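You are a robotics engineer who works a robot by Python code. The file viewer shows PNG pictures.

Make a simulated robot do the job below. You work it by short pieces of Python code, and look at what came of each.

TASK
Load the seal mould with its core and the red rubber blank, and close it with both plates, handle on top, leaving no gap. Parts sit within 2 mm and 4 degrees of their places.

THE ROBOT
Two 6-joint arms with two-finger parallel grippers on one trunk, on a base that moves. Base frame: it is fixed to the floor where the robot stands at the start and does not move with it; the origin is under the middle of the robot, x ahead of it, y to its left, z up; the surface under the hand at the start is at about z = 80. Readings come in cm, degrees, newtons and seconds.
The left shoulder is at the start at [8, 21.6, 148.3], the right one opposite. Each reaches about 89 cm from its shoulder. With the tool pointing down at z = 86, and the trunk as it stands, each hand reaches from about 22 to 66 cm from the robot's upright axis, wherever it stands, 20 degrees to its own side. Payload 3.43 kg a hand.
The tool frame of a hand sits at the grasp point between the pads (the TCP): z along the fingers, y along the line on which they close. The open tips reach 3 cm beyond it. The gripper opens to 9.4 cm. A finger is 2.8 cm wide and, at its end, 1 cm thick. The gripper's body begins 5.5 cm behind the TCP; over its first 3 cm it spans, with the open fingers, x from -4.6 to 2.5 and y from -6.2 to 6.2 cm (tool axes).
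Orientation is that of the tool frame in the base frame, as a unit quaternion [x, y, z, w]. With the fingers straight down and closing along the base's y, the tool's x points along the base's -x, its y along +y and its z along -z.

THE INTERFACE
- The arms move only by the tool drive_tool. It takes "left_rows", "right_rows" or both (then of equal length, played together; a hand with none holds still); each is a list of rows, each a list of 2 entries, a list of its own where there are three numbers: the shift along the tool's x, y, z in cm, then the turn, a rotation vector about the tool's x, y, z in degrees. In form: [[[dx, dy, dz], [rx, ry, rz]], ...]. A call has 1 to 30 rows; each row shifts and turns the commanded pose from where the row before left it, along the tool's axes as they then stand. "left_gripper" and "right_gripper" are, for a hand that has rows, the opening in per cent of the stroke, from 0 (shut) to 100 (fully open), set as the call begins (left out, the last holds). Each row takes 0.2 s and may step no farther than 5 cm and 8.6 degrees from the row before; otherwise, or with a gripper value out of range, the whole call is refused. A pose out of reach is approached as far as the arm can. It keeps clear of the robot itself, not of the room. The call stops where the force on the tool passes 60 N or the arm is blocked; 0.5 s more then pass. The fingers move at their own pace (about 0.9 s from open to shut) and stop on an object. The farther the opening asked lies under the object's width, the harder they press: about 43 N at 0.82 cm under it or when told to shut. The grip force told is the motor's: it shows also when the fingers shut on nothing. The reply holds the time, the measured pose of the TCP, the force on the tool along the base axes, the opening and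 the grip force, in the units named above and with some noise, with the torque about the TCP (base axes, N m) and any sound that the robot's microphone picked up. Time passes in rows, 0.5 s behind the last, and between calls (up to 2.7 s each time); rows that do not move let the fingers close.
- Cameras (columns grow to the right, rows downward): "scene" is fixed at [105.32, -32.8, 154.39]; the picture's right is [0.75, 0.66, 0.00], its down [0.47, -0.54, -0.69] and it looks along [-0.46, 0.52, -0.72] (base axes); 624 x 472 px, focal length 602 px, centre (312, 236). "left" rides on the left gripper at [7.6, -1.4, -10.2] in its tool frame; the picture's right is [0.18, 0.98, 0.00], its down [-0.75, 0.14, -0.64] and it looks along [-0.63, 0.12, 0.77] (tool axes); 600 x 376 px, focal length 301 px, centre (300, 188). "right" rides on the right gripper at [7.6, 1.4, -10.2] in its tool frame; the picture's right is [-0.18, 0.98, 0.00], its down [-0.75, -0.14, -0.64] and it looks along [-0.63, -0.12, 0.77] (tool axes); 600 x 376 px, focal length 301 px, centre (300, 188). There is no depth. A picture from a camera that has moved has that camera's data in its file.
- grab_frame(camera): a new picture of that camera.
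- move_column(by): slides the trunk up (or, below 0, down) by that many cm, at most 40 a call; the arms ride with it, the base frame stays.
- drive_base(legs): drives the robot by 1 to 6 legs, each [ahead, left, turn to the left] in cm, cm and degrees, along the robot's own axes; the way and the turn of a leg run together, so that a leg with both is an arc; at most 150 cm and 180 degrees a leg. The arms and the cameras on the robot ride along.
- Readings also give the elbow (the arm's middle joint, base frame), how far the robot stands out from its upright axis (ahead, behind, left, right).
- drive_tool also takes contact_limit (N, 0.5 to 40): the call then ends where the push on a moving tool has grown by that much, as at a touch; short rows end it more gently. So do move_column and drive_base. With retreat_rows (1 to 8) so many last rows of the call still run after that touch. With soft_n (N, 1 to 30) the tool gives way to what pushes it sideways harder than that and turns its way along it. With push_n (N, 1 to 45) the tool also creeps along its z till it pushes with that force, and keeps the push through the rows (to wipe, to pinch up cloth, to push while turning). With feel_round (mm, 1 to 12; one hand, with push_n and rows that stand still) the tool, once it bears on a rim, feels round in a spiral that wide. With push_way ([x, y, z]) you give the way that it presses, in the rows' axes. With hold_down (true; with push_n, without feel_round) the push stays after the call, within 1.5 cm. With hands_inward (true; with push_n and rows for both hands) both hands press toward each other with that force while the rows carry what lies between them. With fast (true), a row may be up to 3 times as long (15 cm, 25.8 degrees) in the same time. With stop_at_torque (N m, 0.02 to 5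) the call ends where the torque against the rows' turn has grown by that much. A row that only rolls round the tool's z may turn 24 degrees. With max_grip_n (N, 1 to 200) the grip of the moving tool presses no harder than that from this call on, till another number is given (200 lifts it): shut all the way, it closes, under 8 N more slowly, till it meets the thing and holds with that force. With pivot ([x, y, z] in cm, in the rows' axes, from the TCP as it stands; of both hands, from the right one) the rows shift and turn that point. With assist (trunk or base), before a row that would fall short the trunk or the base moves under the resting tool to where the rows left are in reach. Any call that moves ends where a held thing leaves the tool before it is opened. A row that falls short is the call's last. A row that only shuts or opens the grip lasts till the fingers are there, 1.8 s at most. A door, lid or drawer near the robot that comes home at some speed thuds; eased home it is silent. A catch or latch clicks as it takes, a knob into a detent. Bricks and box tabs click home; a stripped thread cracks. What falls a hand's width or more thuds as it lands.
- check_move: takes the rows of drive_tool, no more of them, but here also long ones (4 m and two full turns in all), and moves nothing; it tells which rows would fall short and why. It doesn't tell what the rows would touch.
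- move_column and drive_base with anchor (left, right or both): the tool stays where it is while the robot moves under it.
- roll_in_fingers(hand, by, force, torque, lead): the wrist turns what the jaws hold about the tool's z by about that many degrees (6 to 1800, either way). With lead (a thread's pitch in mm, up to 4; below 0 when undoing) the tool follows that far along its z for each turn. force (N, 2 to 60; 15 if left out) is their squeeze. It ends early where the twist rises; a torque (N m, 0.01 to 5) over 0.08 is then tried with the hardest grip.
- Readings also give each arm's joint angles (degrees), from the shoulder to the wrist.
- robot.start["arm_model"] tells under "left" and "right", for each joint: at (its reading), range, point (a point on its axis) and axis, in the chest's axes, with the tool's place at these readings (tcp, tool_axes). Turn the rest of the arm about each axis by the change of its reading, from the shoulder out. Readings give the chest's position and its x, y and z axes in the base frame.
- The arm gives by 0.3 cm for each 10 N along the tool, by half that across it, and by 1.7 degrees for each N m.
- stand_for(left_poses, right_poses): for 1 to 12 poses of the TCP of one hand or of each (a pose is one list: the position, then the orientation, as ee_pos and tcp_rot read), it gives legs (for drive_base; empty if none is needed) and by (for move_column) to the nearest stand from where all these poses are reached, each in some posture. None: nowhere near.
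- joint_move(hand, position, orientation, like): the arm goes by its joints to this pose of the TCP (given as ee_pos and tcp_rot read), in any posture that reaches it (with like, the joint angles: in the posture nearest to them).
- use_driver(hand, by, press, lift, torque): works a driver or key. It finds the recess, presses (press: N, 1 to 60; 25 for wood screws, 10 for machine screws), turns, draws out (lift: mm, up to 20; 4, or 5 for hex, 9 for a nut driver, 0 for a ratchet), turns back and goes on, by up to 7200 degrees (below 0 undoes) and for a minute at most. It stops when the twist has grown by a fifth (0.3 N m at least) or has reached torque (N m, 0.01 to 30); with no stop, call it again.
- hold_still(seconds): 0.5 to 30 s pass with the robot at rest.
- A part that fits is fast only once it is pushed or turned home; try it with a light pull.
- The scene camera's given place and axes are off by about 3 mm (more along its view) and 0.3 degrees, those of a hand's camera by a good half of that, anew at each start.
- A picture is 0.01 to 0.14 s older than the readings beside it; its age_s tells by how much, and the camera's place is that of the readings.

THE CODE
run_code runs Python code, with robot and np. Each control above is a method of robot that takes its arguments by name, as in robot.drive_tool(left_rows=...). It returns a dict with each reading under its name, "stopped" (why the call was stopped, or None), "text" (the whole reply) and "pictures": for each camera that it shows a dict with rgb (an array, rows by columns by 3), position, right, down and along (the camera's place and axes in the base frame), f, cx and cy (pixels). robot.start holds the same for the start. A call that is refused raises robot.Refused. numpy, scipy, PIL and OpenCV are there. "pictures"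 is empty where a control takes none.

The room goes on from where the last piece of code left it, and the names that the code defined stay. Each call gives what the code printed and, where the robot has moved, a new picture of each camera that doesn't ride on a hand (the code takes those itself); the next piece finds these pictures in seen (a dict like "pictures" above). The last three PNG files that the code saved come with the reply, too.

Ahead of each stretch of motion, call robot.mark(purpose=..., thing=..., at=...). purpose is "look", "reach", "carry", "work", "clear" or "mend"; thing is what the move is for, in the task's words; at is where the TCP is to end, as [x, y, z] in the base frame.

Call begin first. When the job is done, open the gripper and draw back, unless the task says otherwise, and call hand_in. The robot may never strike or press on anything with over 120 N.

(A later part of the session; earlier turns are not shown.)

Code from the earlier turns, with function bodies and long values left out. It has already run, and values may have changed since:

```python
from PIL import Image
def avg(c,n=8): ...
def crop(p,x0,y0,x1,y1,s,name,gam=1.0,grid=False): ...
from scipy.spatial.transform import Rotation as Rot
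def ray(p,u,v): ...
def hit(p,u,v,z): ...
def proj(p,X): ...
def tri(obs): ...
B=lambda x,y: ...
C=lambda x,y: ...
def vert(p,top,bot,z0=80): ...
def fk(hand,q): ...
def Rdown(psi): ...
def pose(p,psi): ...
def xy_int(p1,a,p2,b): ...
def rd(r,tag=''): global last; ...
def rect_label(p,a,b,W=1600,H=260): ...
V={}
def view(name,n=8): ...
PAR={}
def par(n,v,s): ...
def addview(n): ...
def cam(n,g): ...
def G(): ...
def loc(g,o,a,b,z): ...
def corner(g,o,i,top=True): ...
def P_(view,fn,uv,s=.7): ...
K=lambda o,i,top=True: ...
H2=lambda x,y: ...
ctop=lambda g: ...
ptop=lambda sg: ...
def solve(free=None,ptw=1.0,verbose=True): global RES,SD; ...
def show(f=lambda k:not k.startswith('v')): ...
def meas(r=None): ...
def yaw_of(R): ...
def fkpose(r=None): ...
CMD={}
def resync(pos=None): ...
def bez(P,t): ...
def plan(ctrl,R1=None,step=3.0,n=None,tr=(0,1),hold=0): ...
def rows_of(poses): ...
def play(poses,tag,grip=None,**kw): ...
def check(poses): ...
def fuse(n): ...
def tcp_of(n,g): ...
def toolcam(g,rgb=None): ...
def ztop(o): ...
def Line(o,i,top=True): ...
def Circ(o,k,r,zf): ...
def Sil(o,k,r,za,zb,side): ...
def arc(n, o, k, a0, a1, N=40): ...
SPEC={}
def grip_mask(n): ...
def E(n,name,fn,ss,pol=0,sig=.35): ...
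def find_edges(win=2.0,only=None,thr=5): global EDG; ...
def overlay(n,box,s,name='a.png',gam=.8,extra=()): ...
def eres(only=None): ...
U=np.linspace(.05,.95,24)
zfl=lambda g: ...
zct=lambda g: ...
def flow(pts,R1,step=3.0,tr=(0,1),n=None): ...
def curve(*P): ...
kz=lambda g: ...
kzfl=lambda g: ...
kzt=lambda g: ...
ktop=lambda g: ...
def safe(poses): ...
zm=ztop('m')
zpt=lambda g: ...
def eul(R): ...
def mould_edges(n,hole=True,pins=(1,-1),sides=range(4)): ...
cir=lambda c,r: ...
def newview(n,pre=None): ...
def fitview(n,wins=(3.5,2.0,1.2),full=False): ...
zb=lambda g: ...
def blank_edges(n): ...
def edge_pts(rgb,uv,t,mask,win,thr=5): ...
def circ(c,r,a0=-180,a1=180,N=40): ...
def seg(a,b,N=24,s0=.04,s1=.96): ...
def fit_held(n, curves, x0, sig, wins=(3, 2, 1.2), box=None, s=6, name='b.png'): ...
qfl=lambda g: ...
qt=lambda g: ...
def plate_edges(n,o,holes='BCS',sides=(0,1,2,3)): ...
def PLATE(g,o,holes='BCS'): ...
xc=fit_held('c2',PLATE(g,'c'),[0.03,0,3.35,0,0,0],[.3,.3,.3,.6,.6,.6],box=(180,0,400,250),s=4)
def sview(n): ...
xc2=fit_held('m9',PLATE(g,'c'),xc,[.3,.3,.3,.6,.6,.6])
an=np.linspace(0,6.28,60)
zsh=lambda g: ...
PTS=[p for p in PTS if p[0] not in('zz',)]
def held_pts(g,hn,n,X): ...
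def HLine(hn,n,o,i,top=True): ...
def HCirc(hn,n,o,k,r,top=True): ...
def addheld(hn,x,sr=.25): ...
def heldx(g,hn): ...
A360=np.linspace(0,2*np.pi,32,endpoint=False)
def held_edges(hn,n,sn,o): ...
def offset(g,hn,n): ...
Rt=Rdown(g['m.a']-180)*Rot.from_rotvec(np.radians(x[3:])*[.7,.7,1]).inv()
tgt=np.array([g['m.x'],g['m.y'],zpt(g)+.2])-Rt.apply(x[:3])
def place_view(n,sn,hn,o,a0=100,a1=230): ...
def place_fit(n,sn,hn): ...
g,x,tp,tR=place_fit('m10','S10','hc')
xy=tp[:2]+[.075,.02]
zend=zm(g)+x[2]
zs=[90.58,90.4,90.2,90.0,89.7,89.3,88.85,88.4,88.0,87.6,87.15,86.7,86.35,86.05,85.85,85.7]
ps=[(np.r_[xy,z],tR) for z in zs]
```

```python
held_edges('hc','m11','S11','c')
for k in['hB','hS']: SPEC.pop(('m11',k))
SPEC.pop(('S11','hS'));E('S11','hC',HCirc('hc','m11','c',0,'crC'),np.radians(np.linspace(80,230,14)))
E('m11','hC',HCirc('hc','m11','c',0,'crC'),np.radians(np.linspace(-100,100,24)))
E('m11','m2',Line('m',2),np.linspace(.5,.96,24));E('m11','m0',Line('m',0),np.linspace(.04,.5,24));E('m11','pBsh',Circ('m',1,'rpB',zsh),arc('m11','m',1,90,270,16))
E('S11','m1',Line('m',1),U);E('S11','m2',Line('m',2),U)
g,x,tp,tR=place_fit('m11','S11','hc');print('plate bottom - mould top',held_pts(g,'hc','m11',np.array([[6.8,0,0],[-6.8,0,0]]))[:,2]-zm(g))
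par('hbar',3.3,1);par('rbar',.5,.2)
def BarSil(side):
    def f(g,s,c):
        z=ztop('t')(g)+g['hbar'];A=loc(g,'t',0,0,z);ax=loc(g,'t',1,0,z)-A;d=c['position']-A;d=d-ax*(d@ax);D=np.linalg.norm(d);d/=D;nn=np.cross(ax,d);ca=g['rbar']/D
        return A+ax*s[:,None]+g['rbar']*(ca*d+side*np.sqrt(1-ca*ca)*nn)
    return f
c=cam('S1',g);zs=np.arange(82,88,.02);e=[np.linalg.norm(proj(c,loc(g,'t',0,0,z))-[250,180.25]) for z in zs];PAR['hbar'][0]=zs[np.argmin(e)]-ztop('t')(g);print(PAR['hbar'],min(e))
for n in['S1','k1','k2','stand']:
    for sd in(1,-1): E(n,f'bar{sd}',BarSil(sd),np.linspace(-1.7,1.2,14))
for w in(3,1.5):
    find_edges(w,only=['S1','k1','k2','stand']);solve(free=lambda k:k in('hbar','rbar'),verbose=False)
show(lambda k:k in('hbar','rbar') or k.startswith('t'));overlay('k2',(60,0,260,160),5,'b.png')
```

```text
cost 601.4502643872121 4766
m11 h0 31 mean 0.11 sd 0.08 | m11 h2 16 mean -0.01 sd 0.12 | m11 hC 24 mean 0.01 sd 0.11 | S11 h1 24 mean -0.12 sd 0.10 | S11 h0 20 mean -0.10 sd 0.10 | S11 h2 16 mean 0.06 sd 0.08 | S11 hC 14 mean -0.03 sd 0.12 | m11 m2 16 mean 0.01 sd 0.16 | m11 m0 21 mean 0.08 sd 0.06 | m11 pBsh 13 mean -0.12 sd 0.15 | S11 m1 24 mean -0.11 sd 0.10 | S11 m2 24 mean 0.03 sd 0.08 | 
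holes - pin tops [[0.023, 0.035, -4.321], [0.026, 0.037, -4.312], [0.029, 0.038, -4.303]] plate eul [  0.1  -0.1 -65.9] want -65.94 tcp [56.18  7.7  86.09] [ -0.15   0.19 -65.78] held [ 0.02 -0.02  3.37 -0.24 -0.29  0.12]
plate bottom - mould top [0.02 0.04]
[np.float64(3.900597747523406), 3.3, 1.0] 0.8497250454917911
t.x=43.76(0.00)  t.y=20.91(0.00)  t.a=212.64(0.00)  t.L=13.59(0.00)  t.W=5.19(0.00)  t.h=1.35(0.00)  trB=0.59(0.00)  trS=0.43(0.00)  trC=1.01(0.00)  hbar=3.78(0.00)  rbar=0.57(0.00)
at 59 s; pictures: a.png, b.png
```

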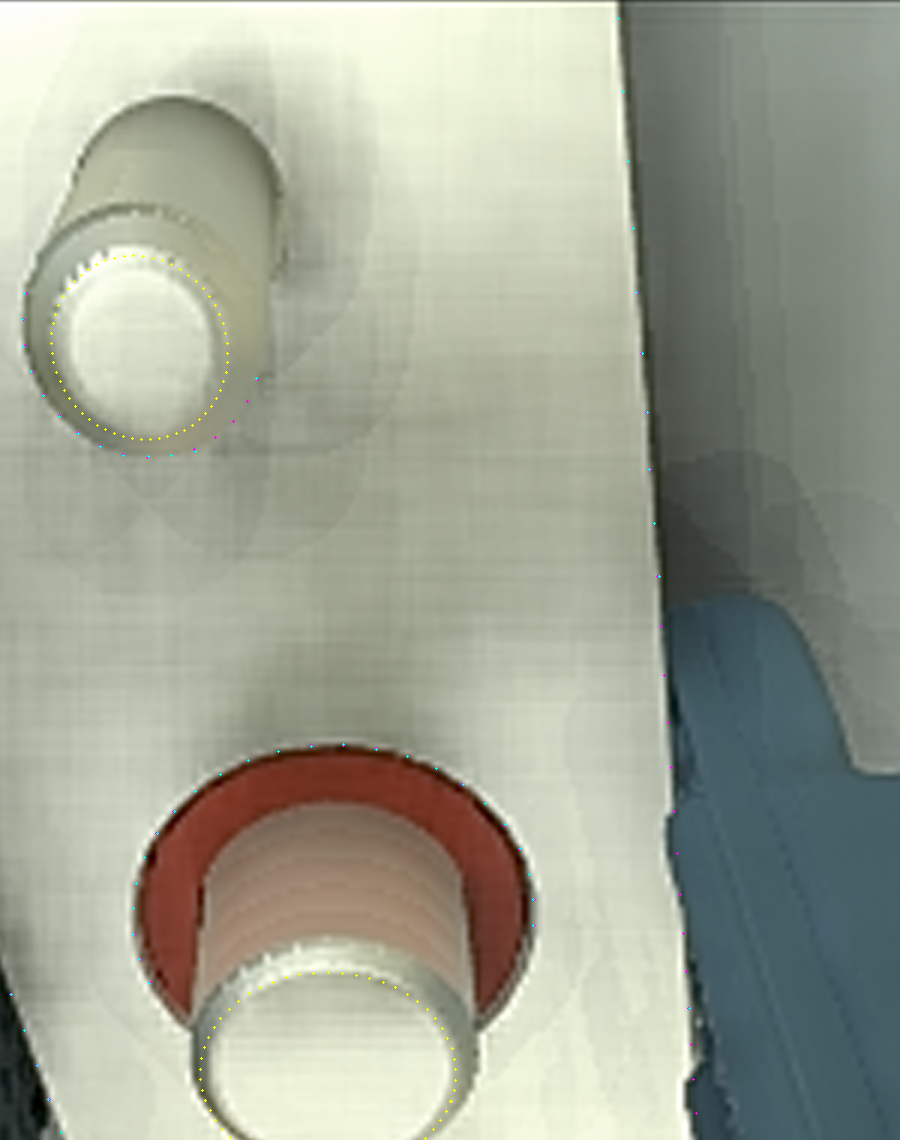

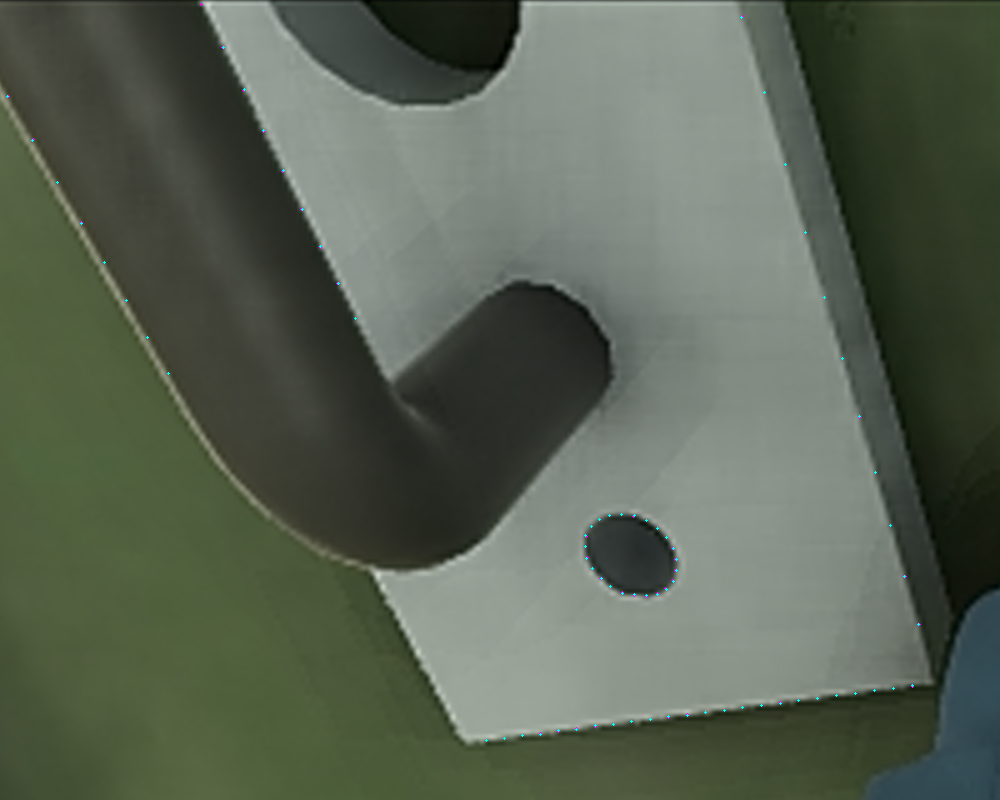

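```python
CMD['p']=tp;CMD['R']=tR
robot.mark(purpose='clear',thing='plate without handle',at=[tp[0],tp[1],91.6])
r=play([(tp,tR)],'release',grip=68)
r=rd(robot.move_column(by=5.5),'column')
CMD['p']=(meas()[0]+fkpose()[0])/2;CMD['R']=meas()[1]
newview('m12');Image.fromarray(crop(V['m12'],180,0,440,230,4,None)).save('a.png')
zbar=ztop('t')(g)+g['hbar'];end=np.array([g['t.x'],g['t.y'],zbar+4.3])
robot.mark(purpose='reach',thing='handle of the top plate',at=[end[0],end[1],zbar+.6])
ps=flow(curve(CMD['p'],[53,11,92.5],[end[0]+.5,end[1]-.5,92.5],end),Rdown(g['t.a']-180),n=17)
r=play(safe(ps),'to handle',grip=34)
newview('t1')
```

```text
release | stop: None | t 60.5 pos [56.2, 7.74, 86.18] eul [ -0.12   0.19 -65.66] F [-1.0, -1.1, -1.0] T [-0.02, 0.0, -0.03] w 6.38 g 0.0 q [29.5, -14.8, 0.0, 114.9, 0.3, -100.1, 100.9] chest [11.92, -5.37, 140.81]
   cmd [56.18  7.7  86.09] -65.78 fk [56.22  7.72 86.26]
    ['right_mean force: [-0.18, -0.24, -2.0]', "right joints allow a turn about the tool's z of: [70.0, -270.0]"]
column | stop: None | t 61.8 pos [56.08, 7.68, 91.63] eul [ -0.12   0.19 -65.66] F [-0.1, 0.5, 0.9] T [0.01, 0.02, 0.02] w 6.38 g 0.0 q [29.4, -14.9, 0.0, 114.8, 0.3, -100.0, 101.0] chest [11.69, -5.43, 146.23]
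m12 cam-vs-tcp [  7.68   1.44 -10.23]
Traceback (most recent call last):
  File "code38", line 8, in <module>
    zbar=ztop('t')(g)+g['hbar'];end=np.array([g['t.x'],g['t.y'],zbar+4.3])
                      ~^^^^^^^^
KeyError: 'hbar'
at 62 s; pictures: scene, r.png, a.png
```

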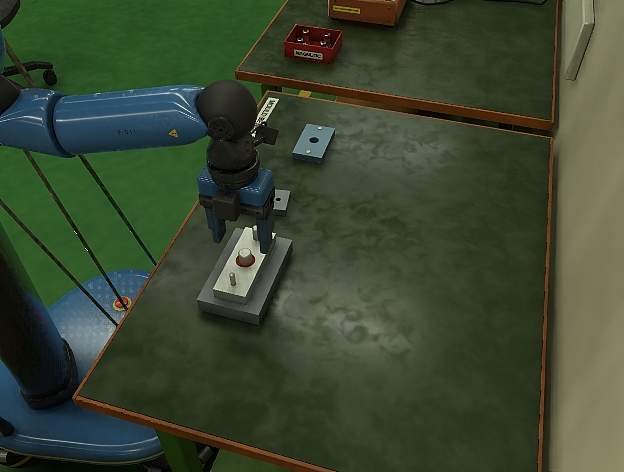

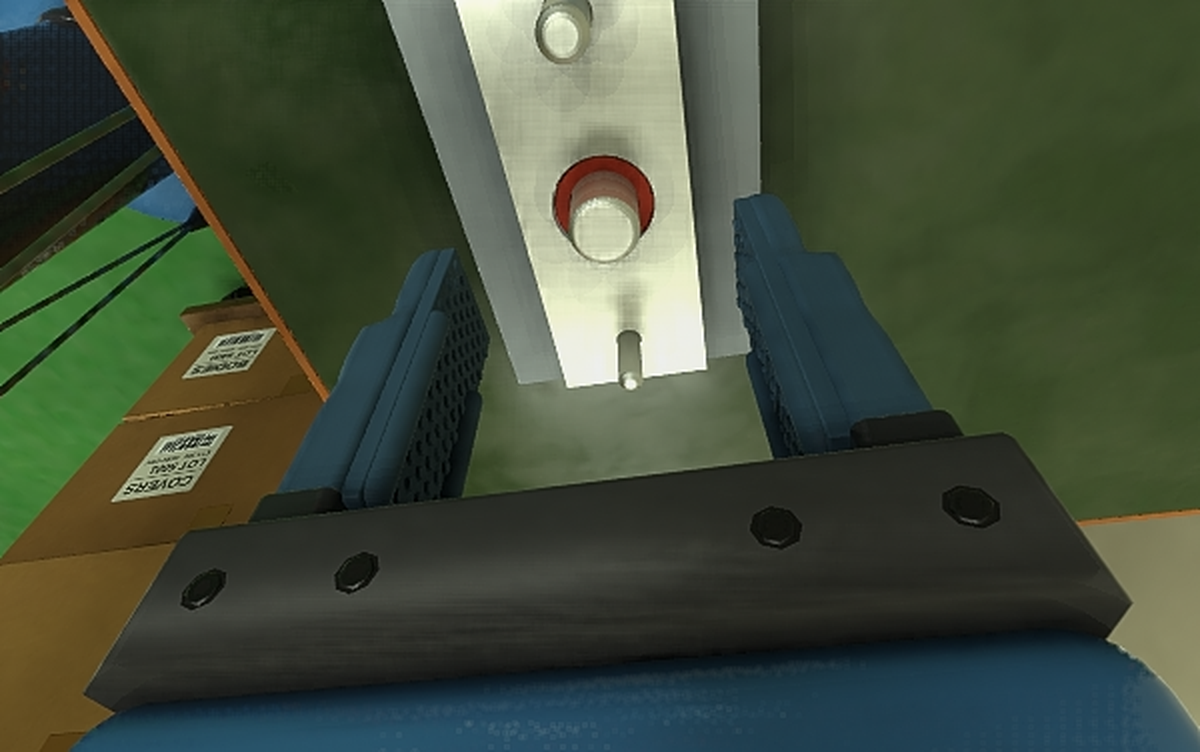

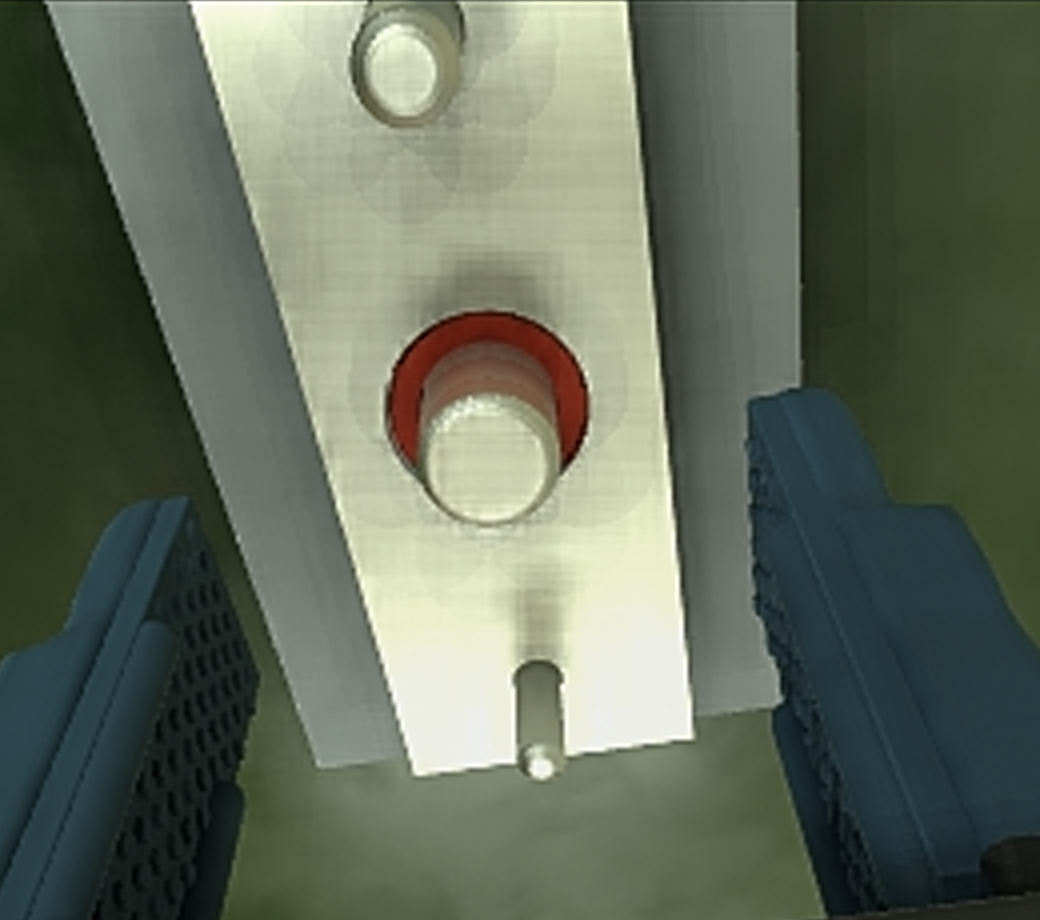

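```python
g=G()
for k in'xya': par('p.'+k,g['m.'+k],.1 if k!='a' else .4)
par('p.L',g['c.L'],.01);par('p.W',g['c.W'],.01);par('p.h',g['c.h'],.005);par('p.dz',g['m.h'],.3)
sview('S12')
E('m12','m0',Line('m',0),U);E('m12','m2',Line('m',2),U);E('m12','m1',Line('m',1),np.r_[np.linspace(.03,.15,5),np.linspace(.82,.95,5)])
for i in(0,2): E('m12',f'p{i}',Line('p',i),U)
E('m12','p1',Line('p',1),U[(U<.35)|(U>.62)]);E('m12','pC',Circ('p',0,'crC',ztop('p')),arc('m12','p',0,-100,100,24))
E('m12','pBsh',Circ('m',1,'rpB',zsh),arc('m12','m',1,70,290,16))
E('S12','m1',Line('m',1),U);E('S12','m2',Line('m',2),U);E('S12','p1',Line('p',1),U);E('S12','p0',Line('p',0),U[4:]);E('S12','p2',Line('p',2),U[:10]);E('S12','p1b',Line('p',1,False),U)
for w in(3,1.5):
    find_edges(w,only=['m12','S12']);solve(free=lambda k:k.startswith(('vm12','p.')),verbose=False)
find_edges(1.2,only=['m12','S12']);solve();eres(['m12','S12']);show(lambda k:k.startswith(('p.','m.','t.')))
g=G();tp,tR=tcp_of('m12',g);CMD['p']=tp;CMD['R']=tR
zbar=ztop('t')(g)+g['hbar'];end=np.array([g['t.x'],g['t.y'],zbar+4.3])
robot.mark(purpose='reach',thing='handle of the top plate',at=[end[0],end[1],zbar+.6])
ps=flow(curve(CMD['p'],[53,11,92.5],[end[0]+.5,end[1]-.5,92.5],end),Rdown(g['t.a']-180),n=17)
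r=play(safe(ps),'to handle',grip=34)
newview('t1')
```

```text
cost 686.8763683856172 5272
m12 m0 21 mean -0.05 sd 0.09 | m12 m2 8 mean -0.06 sd 0.10 | m12 m1 9 mean 0.13 sd 0.09 | m12 p0 23 mean 0.01 sd 0.06 | m12 p2 21 mean -0.01 sd 0.12 | m12 p1 17 mean -0.07 sd 0.12 | m12 pC 24 mean -0.11 sd 0.10 | m12 pBsh 15 mean -0.21 sd 0.09 | S12 m1 24 mean -0.12 sd 0.12 | S12 m2 24 mean 0.03 sd 0.06 | S12 p1 24 mean 0.14 sd 0.08 | S12 p0 20 mean -0.01 sd 0.08 | S12 p2 10 mean 0.05 sd 0.08 | S12 p1b 8 mean -0.32 sd 0.14 | 
m.x=56.12(0.02)  m.y=7.69(0.02)  m.a=114.07(0.05)  m.L=15.98(0.01)  m.W=9.98(0.01)  m.h=2.54(0.01)  t.x=43.77(0.02)  t.y=20.93(0.02)  t.a=212.60(0.08)  t.L=13.59(0.01)  t.W=5.19(0.01)  t.h=1.35(0.01)  p.x=56.13(0.02)  p.y=7.68(0.02)  p.a=114.10(0.10)  p.L=13.62(0.01)  p.W=5.20(0.01)  p.h=1.95(0.00)  p.dz=2.57(0.02)
to handle | stop: None | t 65.6 pos [43.85, 21.02, 89.62] eul [ 0.17  0.19 32.3 ] F [0.7, 0.0, 0.3] T [0.0, 0.01, 0.01] w 3.21 g 0.1 q [-7.7, -9.2, 0.0, 106.4, 0.2, -97.1, 39.9] chest [11.68, -5.43, 146.23]
   cmd [43.77 20.93 89.59] 32.6 fk [43.61 20.96 89.69]
    ["right joints allow a turn about the tool's z of: [130.0, -210.0]"]
t1 cam-vs-tcp [  7.7    1.44 -10.37]
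at 66 s; pictures: scene, r.png
```

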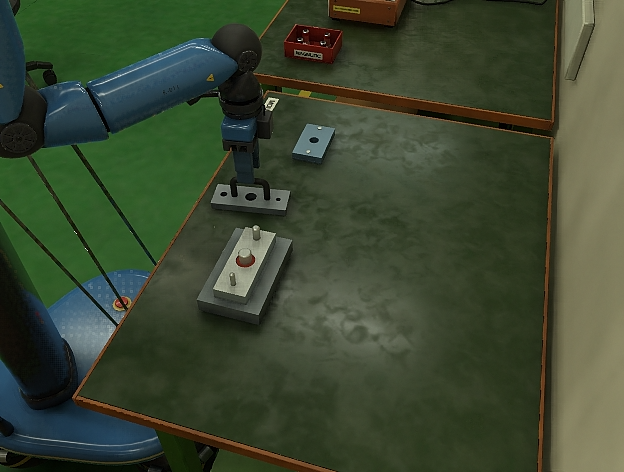

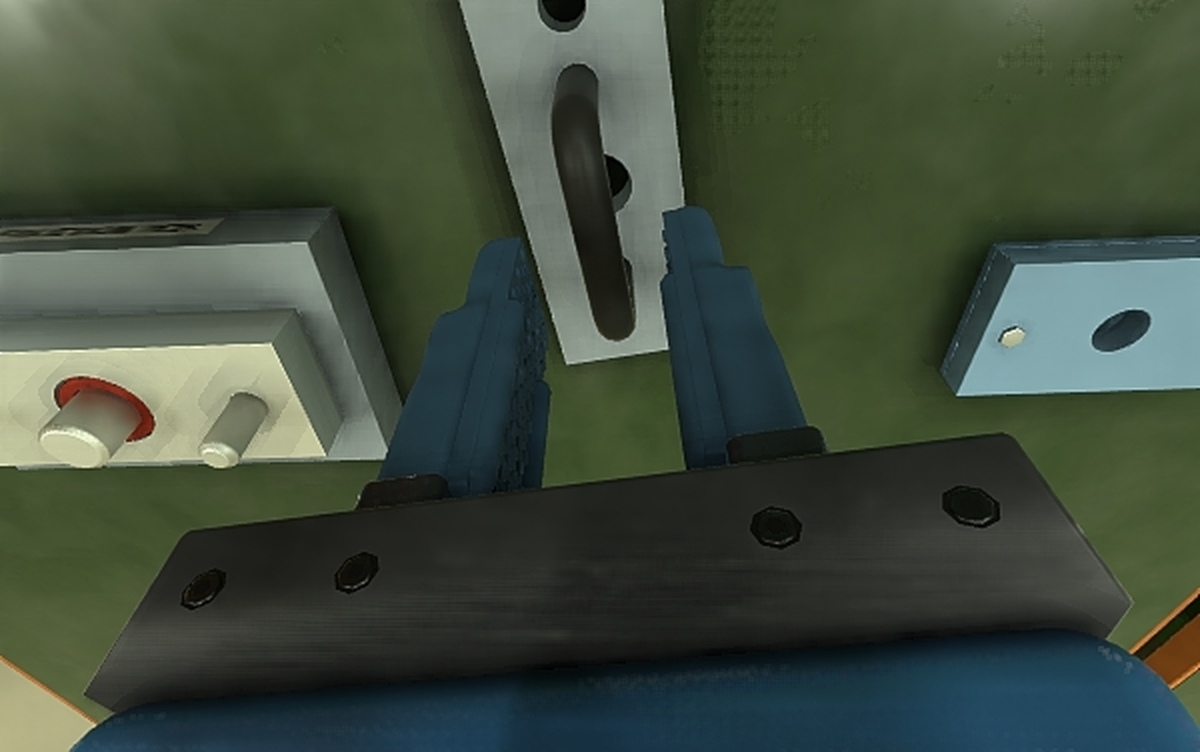

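```python
for i in(0,1,2): E('t1',f't{i}',Line('t',i),U)
E('t1','tB',Circ('t',1,'trB',ztop('t')),arc('t1','t',1,-180,180,32))
for sd in(1,-1): E('t1',f'bar{sd}',BarSil(sd),np.linspace(-1.5,1.5,14))
for i in(0,1,2): E('t1',f's{i}',Line('s',i),U)
E('t1','m0',Line('m',0),U);E('t1','m3',Line('m',3),U);E('t1','p0',Line('p',0),U);E('t1','p3',Line('p',3),U);E('t1','p3b',Line('p',3,False),U)
g,tp,tR=fitview('t1');show(lambda k:k.startswith(('p.','t','hbar','rbar')));print(tp,eul(tR))
overlay('t1',(0,0,380,240),3.5)
CMD['p']=tp;CMD['R']=tR
zbar=ztop('t')(g)+g['hbar'];tgt=np.array([g['t.x'],g['t.y'],zbar+.55]);Rt=Rdown(g['t.a']-180)
robot.mark(purpose='reach',thing='handle of the top plate',at=tgt.tolist())
r=play(safe(plan([[tgt[0],tgt[1],88.5],tgt],Rt,n=4,tr=(0,.6))),'down')
r=play([(CMD['p'],CMD['R'])]*2,'grip',grip=0)
newview('t2')
```

```text
cost 717.1864476226347 5512
t1 t0 22 mean -0.05 sd 0.08 | t1 t1 18 mean 0.07 sd 0.09 | t1 t2 10 mean -0.04 sd 0.08 | t1 tB 16 mean -0.04 sd 0.09 | t1 bar1 13 mean -0.08 sd 0.37 | t1 bar-1 14 mean 0.07 sd 0.06 | t1 s0 14 mean 0.03 sd 0.14 | t1 s1 24 mean 0.01 sd 0.05 | t1 s2 23 mean 0.01 sd 0.12 | t1 m0 15 mean -0.00 sd 0.18 | t1 m3 22 mean -0.14 sd 0.09 | t1 p0 15 mean -0.00 sd 0.14 | t1 p3 24 mean 0.08 sd 0.04 | t1 p3b 4 mean 0.01 sd 0.37 | 
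t.x=43.77(0.02)  t.y=20.93(0.02)  t.a=212.63(0.07)  t.L=13.60(0.01)  t.W=5.19(0.01)  t.h=1.35(0.01)  trB=0.63(0.01)  trS=0.43(0.00)  trC=1.01(0.03)  hbar=3.79(0.01)  rbar=0.58(0.00)  p.x=56.15(0.02)  p.y=7.67(0.02)  p.a=114.10(0.09)  p.L=13.61(0.01)  p.W=5.20(0.01)  p.h=1.95(0.00)  p.dz=2.58(0.01)
[43.79 21.04 89.68] [ 0.2   0.09 32.33]
down | stop: None | t 66.9 pos [43.74, 20.77, 85.75] eul [ 0.17  0.19 32.77] F [-0.6, -0.8, -0.2] T [-0.03, 0.02, 0.03] w 3.21 g 0.0 q [-7.8, -9.2, 0.0, 99.5, 0.2, -90.3, 39.5] chest [11.68, -5.44, 146.23]
   cmd [43.77 20.93 85.83] 32.63 fk [43.49 20.75 85.84]
    ["right joints allow a turn about the tool's z of: [130.0, -210.0]"]
grip | stop: None | t 68.0 pos [43.77, 20.92, 85.98] eul [ 0.28  0.16 32.77] F [-1.4, -0.7, 3.2] T [-0.02, 0.03, -0.02] w 1.14 g 42.7 q [-7.7, -9.1, 0.0, 99.6, 0.2, -90.5, 39.5] chest [11.76, -5.47, 146.3]
   cmd [43.77 20.93 85.83] 32.63 fk [43.66 20.8  86.04]
    ['right_mean force: [-0.29, -0.16, 1.41]', "right joints allow a turn about the tool's z of: [130.0, -210.0]"]
t2 cam-vs-tcp [  7.77   1.24 -10.24]
at 68 s; pictures: scene, a.png, r.png
```

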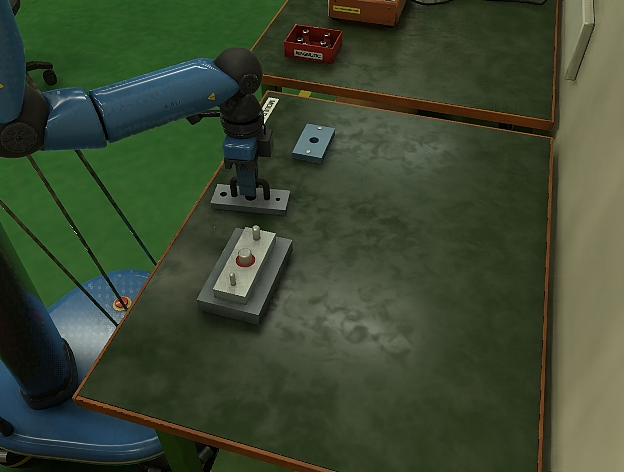

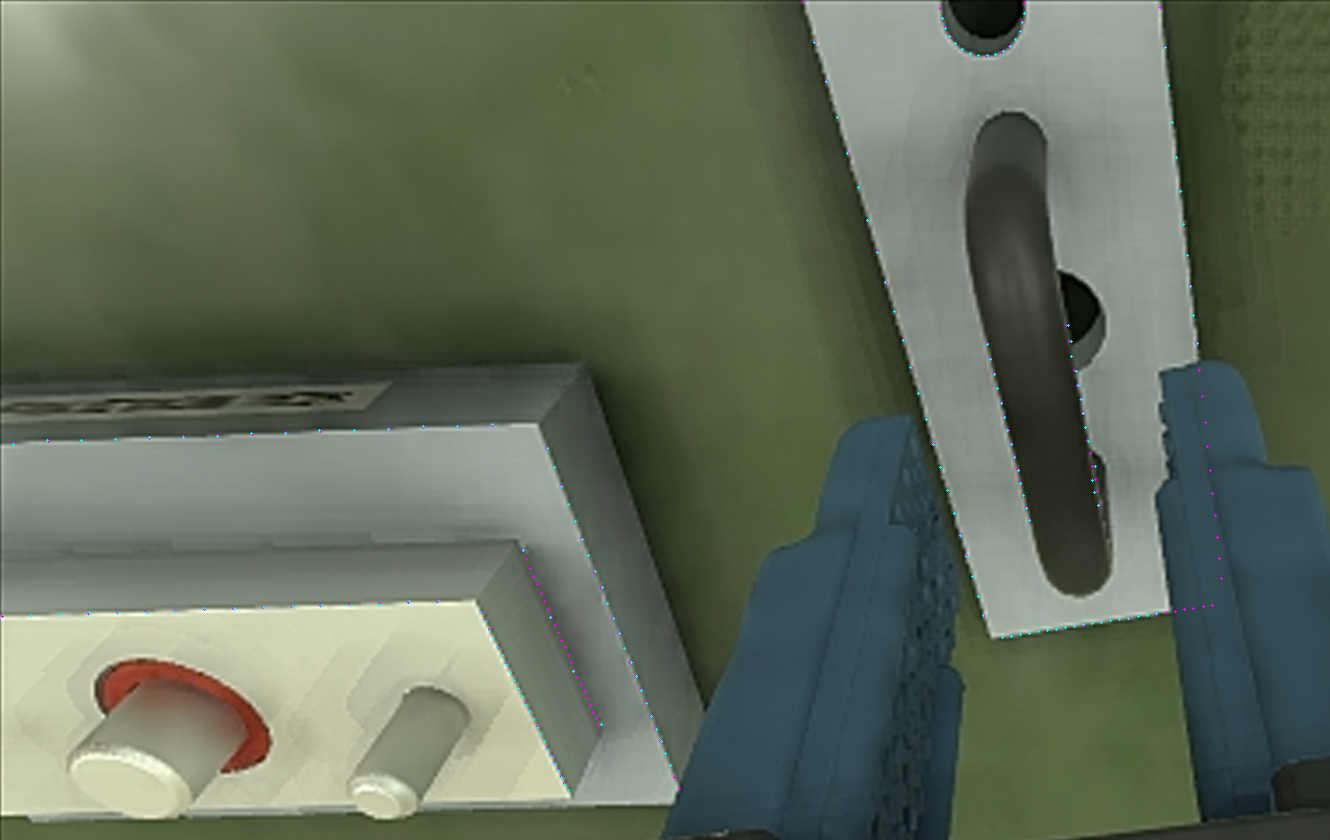

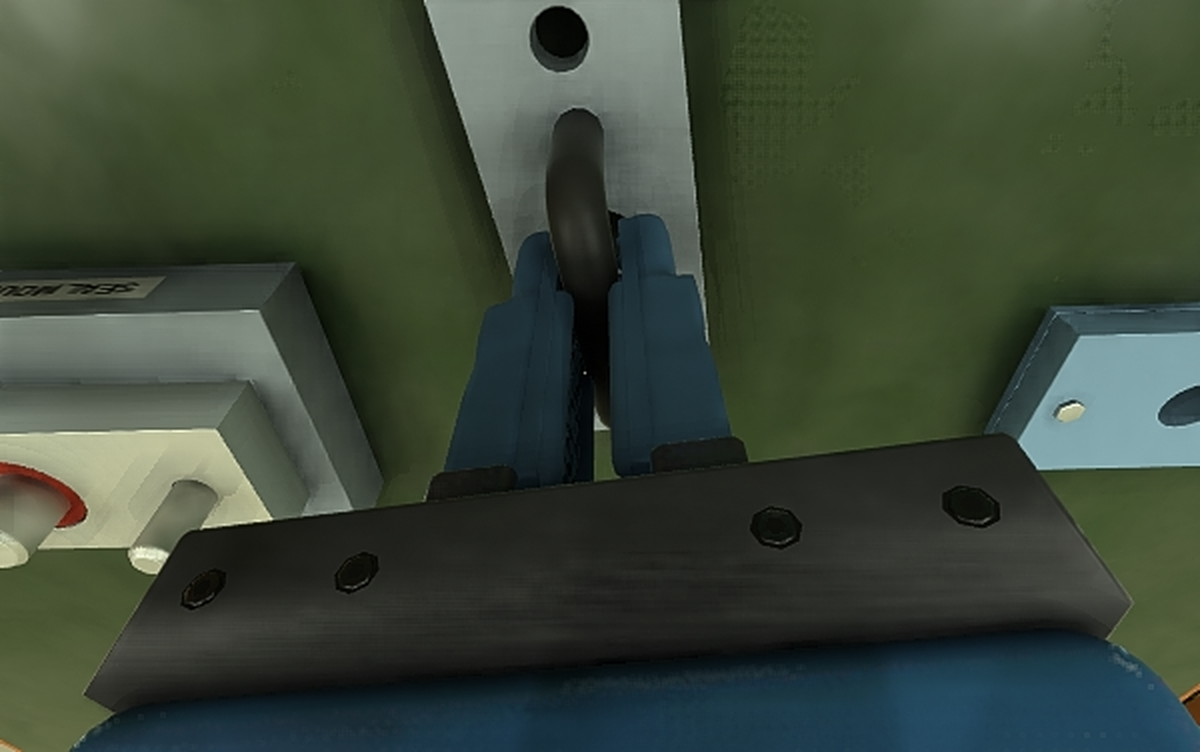

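```python
for i in(0,2): E('t2',f't{i}',Line('t',i),U)
E('t2','tB',Circ('t',1,'trB',ztop('t')),arc('t2','t',1,-180,180,32))
for i in(0,1,2): E('t2',f's{i}',Line('s',i),U)
E('t2','m0',Line('m',0),U);E('t2','m3',Line('m',3),U);E('t2','p0',Line('p',0),U);E('t2','p3',Line('p',3),U)
g,tp,tR=fitview('t2');print(tp,eul(tR))
xt=np.r_[tR.inv().apply(loc(g,'t',0,0,g['z0'])-tp),np.degrees((tR.inv()*Rdown(g['t.a']-180)).as_rotvec())];print('held from model',xt)
xt1=fit_held('t2',PLATE(g,'t','B'),xt,[.2,.2,.2,.3,.3,.3])
CMD['p']=tp;CMD['R']=tR;p0=tp.copy()
Rt=Rdown(g['m.a']-180)*Rot.from_rotvec(np.radians(xt[3:])).inv()
end=np.array([g['m.x'],g['m.y'],88.3])-Rt.apply(xt[:3])
ps=flow(curve(p0+[0,0,4],p0+[0,0,10.5],[47,17.5,96],[54.5,9.5,95.8],end),Rt,n=22,tr=(.2,.98))
print(len(ps),np.array([np.r_[q,yaw_of(Q)] for q,Q in ps]))
robot.mark(purpose='carry',thing='top plate with handle',at=[end[0],end[1],zm(g)+g['c.h']+xt[2]])
r=play(safe(ps),'to mould')
newview('m13');sview('S13');crop(V['S13'],190,175,300,325,8,'b.png',.8)
```

```text
cost 737.5943996955681 5672
t2 t0 12 mean -0.03 sd 0.10 | t2 t2 14 mean -0.07 sd 0.15 | t2 tB 32 mean 0.01 sd 0.21 | t2 s0 8 mean 0.09 sd 0.14 | t2 s1 17 mean -0.06 sd 0.04 | t2 s2 14 mean -0.06 sd 0.13 | t2 m0 10 mean 0.06 sd 0.13 | t2 m3 20 mean -0.15 sd 0.09 | t2 p0 10 mean -0.01 sd 0.15 | t2 p3 17 mean 0.02 sd 0.06 | 
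[43.71 20.89 85.97] [ 0.26  0.16 32.81]
held from model [-0.08 -0.03  5.82  0.26 -0.16  0.13]
held [-0.07 -0.03  5.83  0.23 -0.08  0.  ] sd [0.01 0.01 0.02 0.29 0.21 0.09] rms px 0.11 71
22 [[ 43.71  20.89  86.23  32.81]
 [ 43.71  20.89  86.74  32.81]
 [ 43.71  20.89  87.49  32.81]
 [ 43.71  20.89  88.44  32.81]
 [ 43.71  20.89  89.58  31.68]
 [ 43.73  20.86  90.87  28.7 ]
 [ 43.92  20.66  92.26  24.49]
 [ 44.43  20.14  93.59  19.24]
 [ 45.29  19.24  94.57  13.11]
 [ 46.36  18.12  95.15   6.28]
 [ 47.5   16.92  95.46  -1.08]
 [ 48.65  15.7   95.59  -8.78]
 [ 49.78  14.5   95.62 -16.65]
 [ 50.88  13.34  95.57 -24.52]
 [ 51.92  12.23  95.46 -32.22]
 [ 52.89  11.2   95.32 -39.55]
 [ 53.77  10.27  95.14 -46.36]
 [ 54.53   9.45  94.93 -52.46]
 [ 55.16   8.78  94.71 -57.68]
 [ 55.65   8.26  94.47 -61.84]
 [ 55.96   7.92  94.25 -64.76]
 [ 56.11   7.76  94.12 -65.8 ]]
to mould | stop: None | t 72.7 pos [56.29, 7.67, 94.06] eul [  0.41  -0.01 -65.5 ] F [-0.2, 0.5, -7.4] T [-0.02, 0.01, 0.01] w 1.13 g 43.3 q [29.2, -14.7, 0.0, 119.2, -0.1, -104.1, 100.8] chest [11.9, -5.41, 146.25]
   cmd [56.11  7.76 94.12] -65.8 fk [56.15  7.64 94.11]
    ["right joints allow a turn about the tool's z of: [70.0, -270.0]"]
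m13 cam-vs-tcp [  7.71   1.47 -10.2 ]
at 73 s; pictures: scene, r.png, b.png
```

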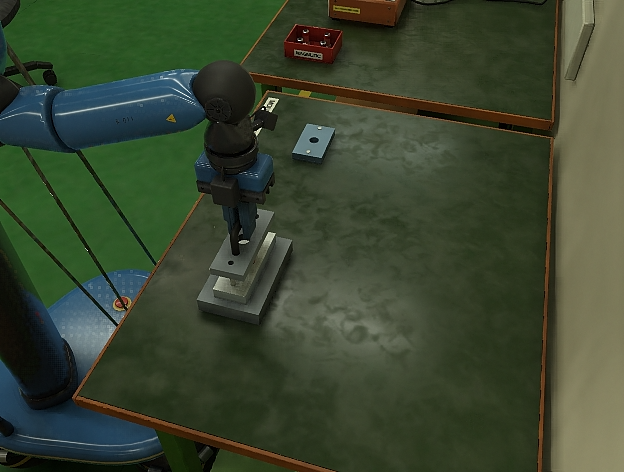

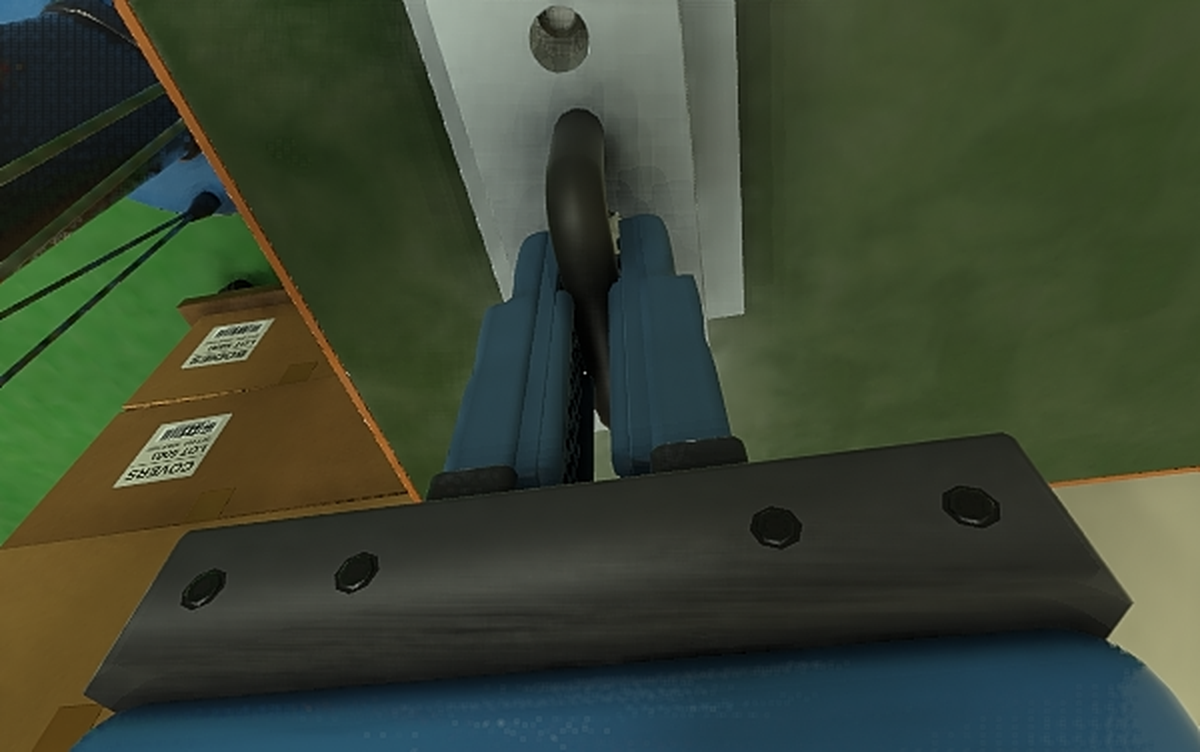

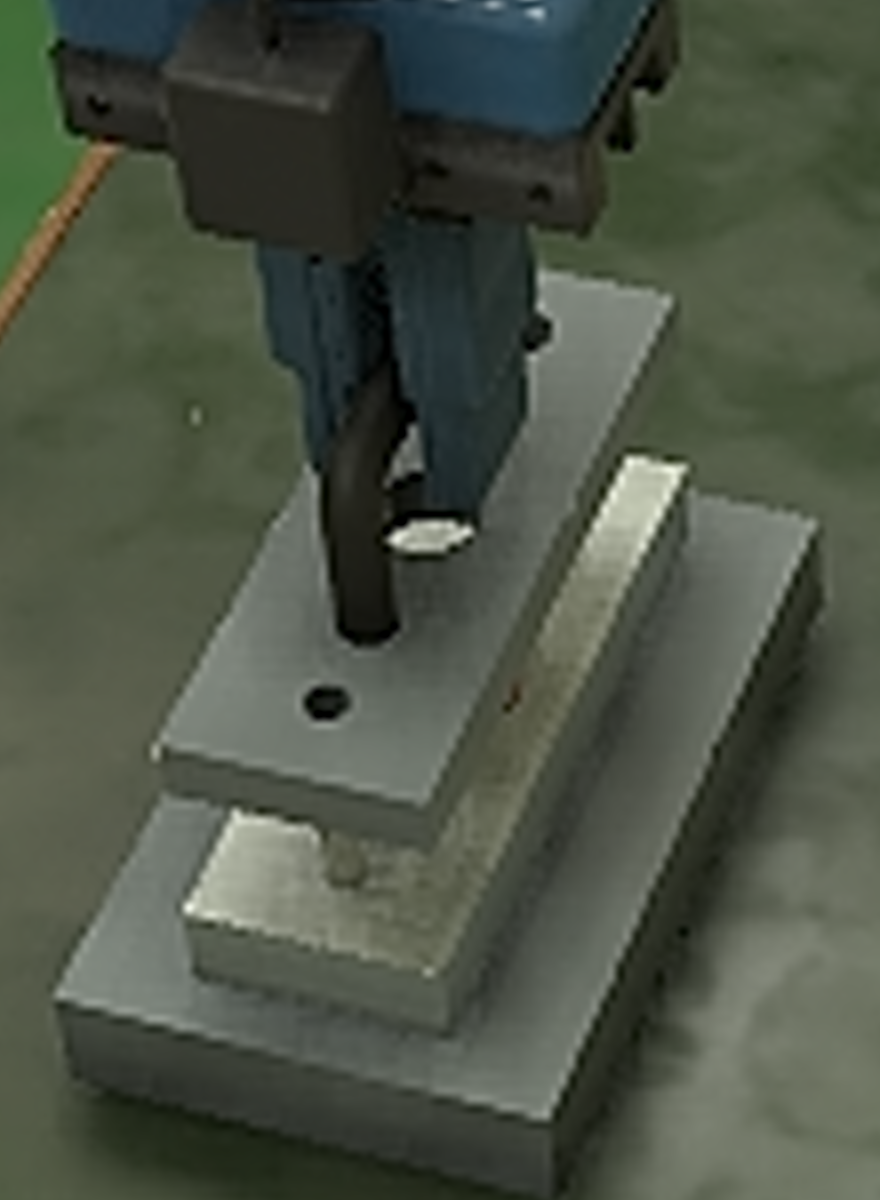

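```python
addheld('ht',(xt+xt1)/2,sr=.2)
def top_edges(n,sn,a0,a1):
    for i in(0,2): E(n,f'h{i}',HLine('ht',n,'t',i),np.linspace(.04,.96,36))
    E(n,'hB',HCirc('ht',n,'t',1,'trB'),A360)
    E(n,'m2',Line('m',2),np.linspace(.04,.96,30));E(n,'m0',Line('m',0),np.linspace(.04,.55,20));E(n,'m1',Line('m',1),np.linspace(.88,.97,5))
    if a0 is not None: E(n,'pBsh',Circ('m',1,'rpB',zsh),arc(n,'m',1,a0,a1,12))
    E(sn,'h1',HLine('ht',n,'t',1),U);E(sn,'h0',HLine('ht',n,'t',0),np.linspace(.56,.95,16));E(sn,'h2',HLine('ht',n,'t',2),U);E(sn,'h3',HLine('ht',n,'t',3),np.linspace(.05,.4,8))
    E(sn,'hS',HCirc('ht',n,'t',-1,'trS'),A360[::2])
    E(sn,'m1',Line('m',1),U);E(sn,'m2',Line('m',2),U)
top_edges('m13','S13',135,215)
g,x,tp,tR=place_fit('m13','S13','ht')
overlay('m13',(190,0,390,170),6,extra=[Circ('m',1,'rptB',zpt)(g,an,None)],gam=.8)
overlay('S13',(190,195,300,325),8,'b.png')
```

```text
cost 719.7387512406729 5702
m13 h0 13 mean 0.10 sd 0.23 | m13 h2 20 mean 0.09 sd 0.30 | m13 hB 32 mean 0.19 sd 0.20 | m13 m2 22 mean -0.09 sd 0.14 | m13 m0 15 mean -0.03 sd 0.15 | m13 m1 5 mean 0.08 sd 0.07 | m13 pBsh 12 mean -0.02 sd 0.12 | S13 h1 24 mean 0.06 sd 0.09 | S13 h0 16 mean 0.09 sd 0.12 | S13 h2 24 mean 0.08 sd 0.12 | S13 h3 8 mean -0.04 sd 0.11 | S13 hS 16 mean -0.19 sd 0.06 | S13 m1 24 mean -0.06 sd 0.10 | S13 m2 24 mean 0.05 sd 0.08 | 
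holes - pin tops [[0.13, -0.077, 1.21], [0.169, -0.059, 1.234], [0.208, -0.041, 1.258]] plate eul [  0.3   -0.27 -65.43] want -65.93 tcp [56.24  7.7  94.13] [  0.44  -0.08 -65.51] held [-0.08 -0.02  5.86  0.14 -0.2  -0.07]
at 73 s; pictures: a.png, b.png
```

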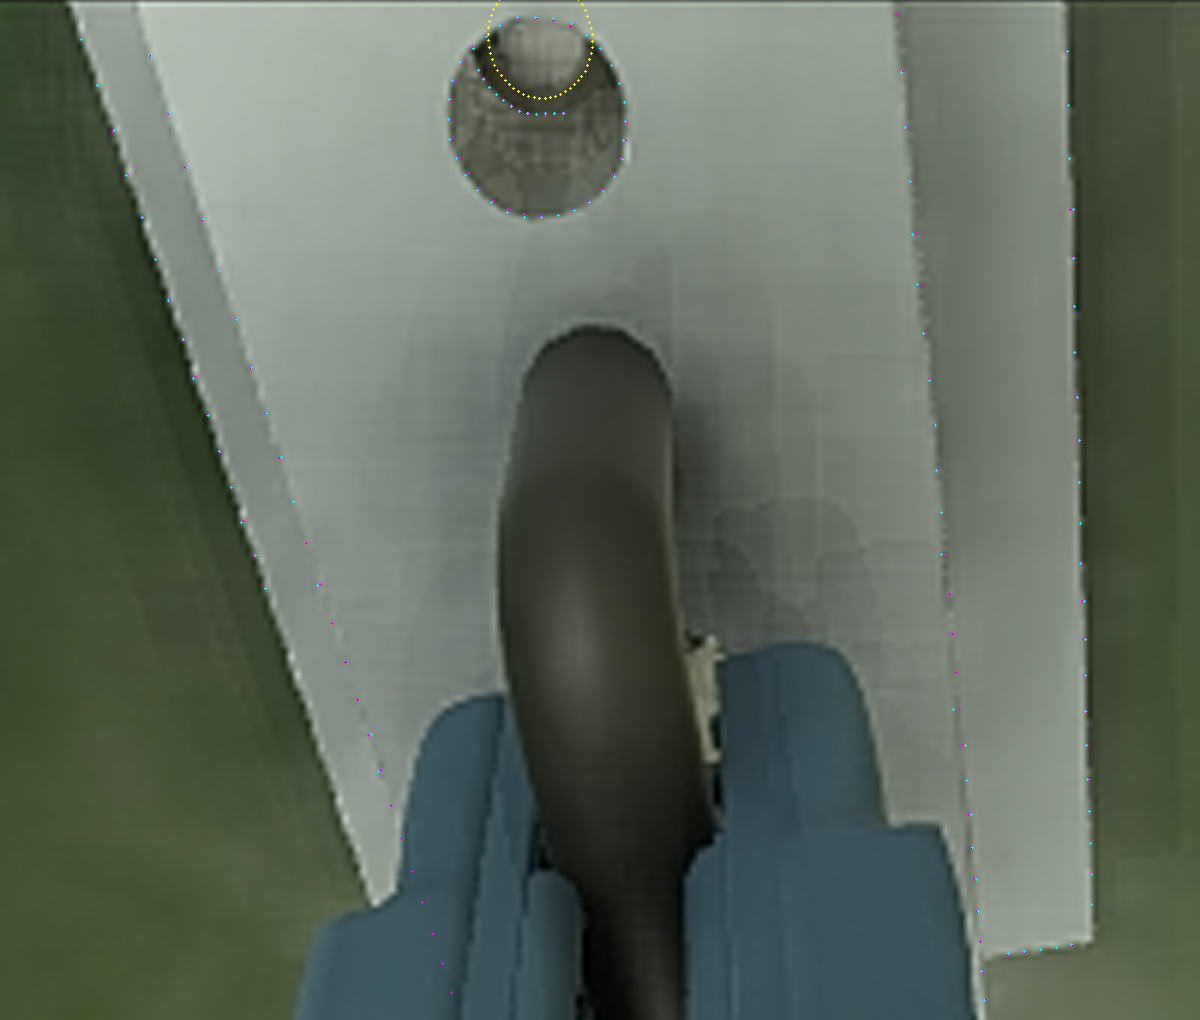

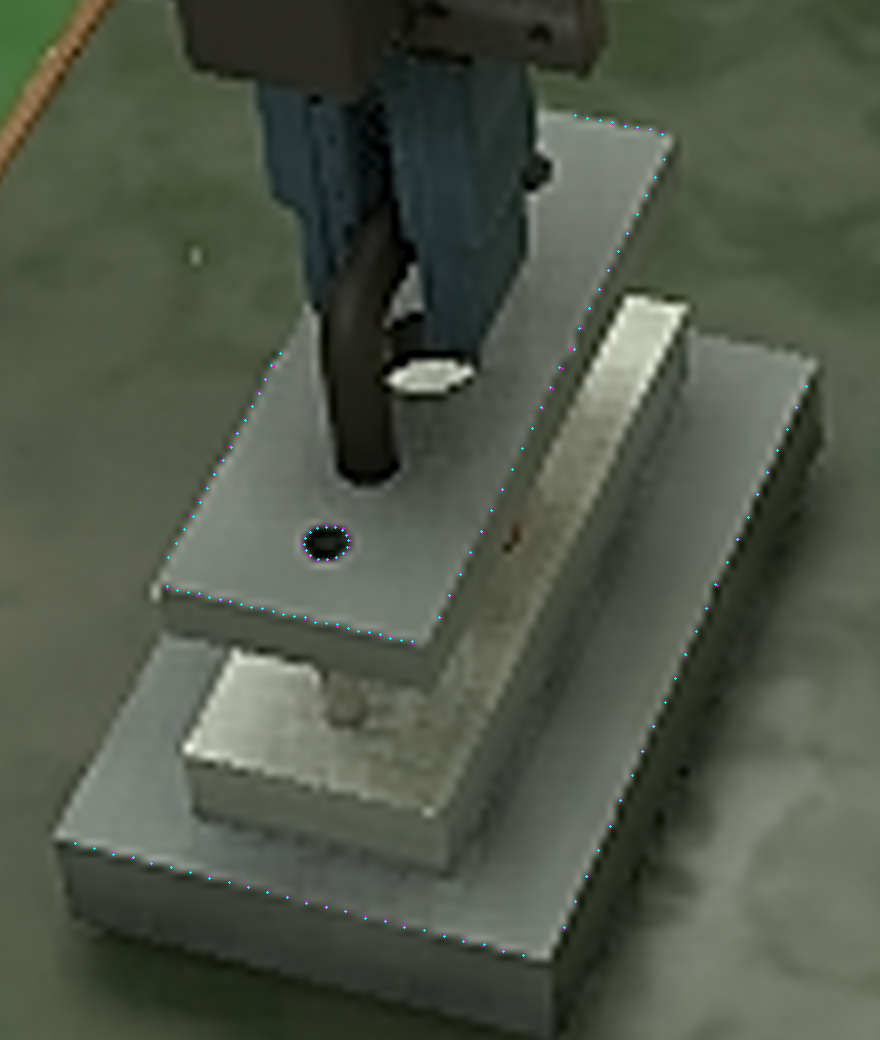

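```python
CMD['p']=tp;CMD['R']=tR
Rt=Rdown(g['m.a']-180)*Rot.from_rotvec(np.radians(x[3:])).inv()
tgt=np.array([g['m.x'],g['m.y'],zpt(g)+.2])-Rt.apply(x[:3])
r=play(safe(plan([[tgt[0],tgt[1],tgt[2]+.6],tgt],Rt,n=3)),'line up')
newview('m14');sview('S14');top_edges('m14','S14',110,235)
g,x,tp,tR=place_fit('m14','S14','ht')
overlay('m14',(190,0,390,170),6,extra=[Circ('m',1,'rptB',zpt)(g,an,None)],gam=.8)
```

```text
line up | stop: None | t 73.7 pos [56.14, 7.8, 92.96] eul [  0.25   0.03 -66.43] F [0.1, 0.8, -7.6] T [-0.03, 0.0, -0.02] w 1.13 g 43.2 q [28.9, -15.1, 0.0, 117.6, -0.1, -102.2, 102.1] chest [11.88, -5.43, 146.25]
   cmd [56.11  7.75 93.09] -66.0 fk [55.93  7.65 93.05]
    ["right joints allow a turn about the tool's z of: [70.0, -270.0]"]
m14 cam-vs-tcp [  7.63   1.44 -10.36]
cost 763.4165686343348 5953
m14 h0 13 mean 0.07 sd 0.21 | m14 h2 19 mean 0.18 sd 0.32 | m14 hB 31 mean 0.16 sd 0.23 | m14 m2 22 mean 0.02 sd 0.15 | m14 m0 16 mean -0.01 sd 0.12 | m14 m1 5 mean 0.12 sd 0.07 | m14 pBsh 9 mean -0.07 sd 0.18 | S14 h1 24 mean -0.07 sd 0.09 | S14 h0 16 mean 0.05 sd 0.09 | S14 h2 24 mean 0.29 sd 0.11 | S14 h3 8 mean 0.06 sd 0.11 | S14 hS 16 mean -0.16 sd 0.09 | S14 m1 24 mean -0.06 sd 0.10 | S14 m2 24 mean 0.04 sd 0.08 | 
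holes - pin tops [[-0.045, -0.024, 0.116], [-0.085, -0.042, 0.137], [-0.124, -0.059, 0.158]] plate eul [  0.31  -0.24 -66.42] want -65.93 tcp [56.    7.73 93.04] [  0.33  -0.05 -66.45] held [-0.08 -0.03  5.87  0.02 -0.19 -0.03]
at 74 s; pictures: scene, r.png, a.png
```

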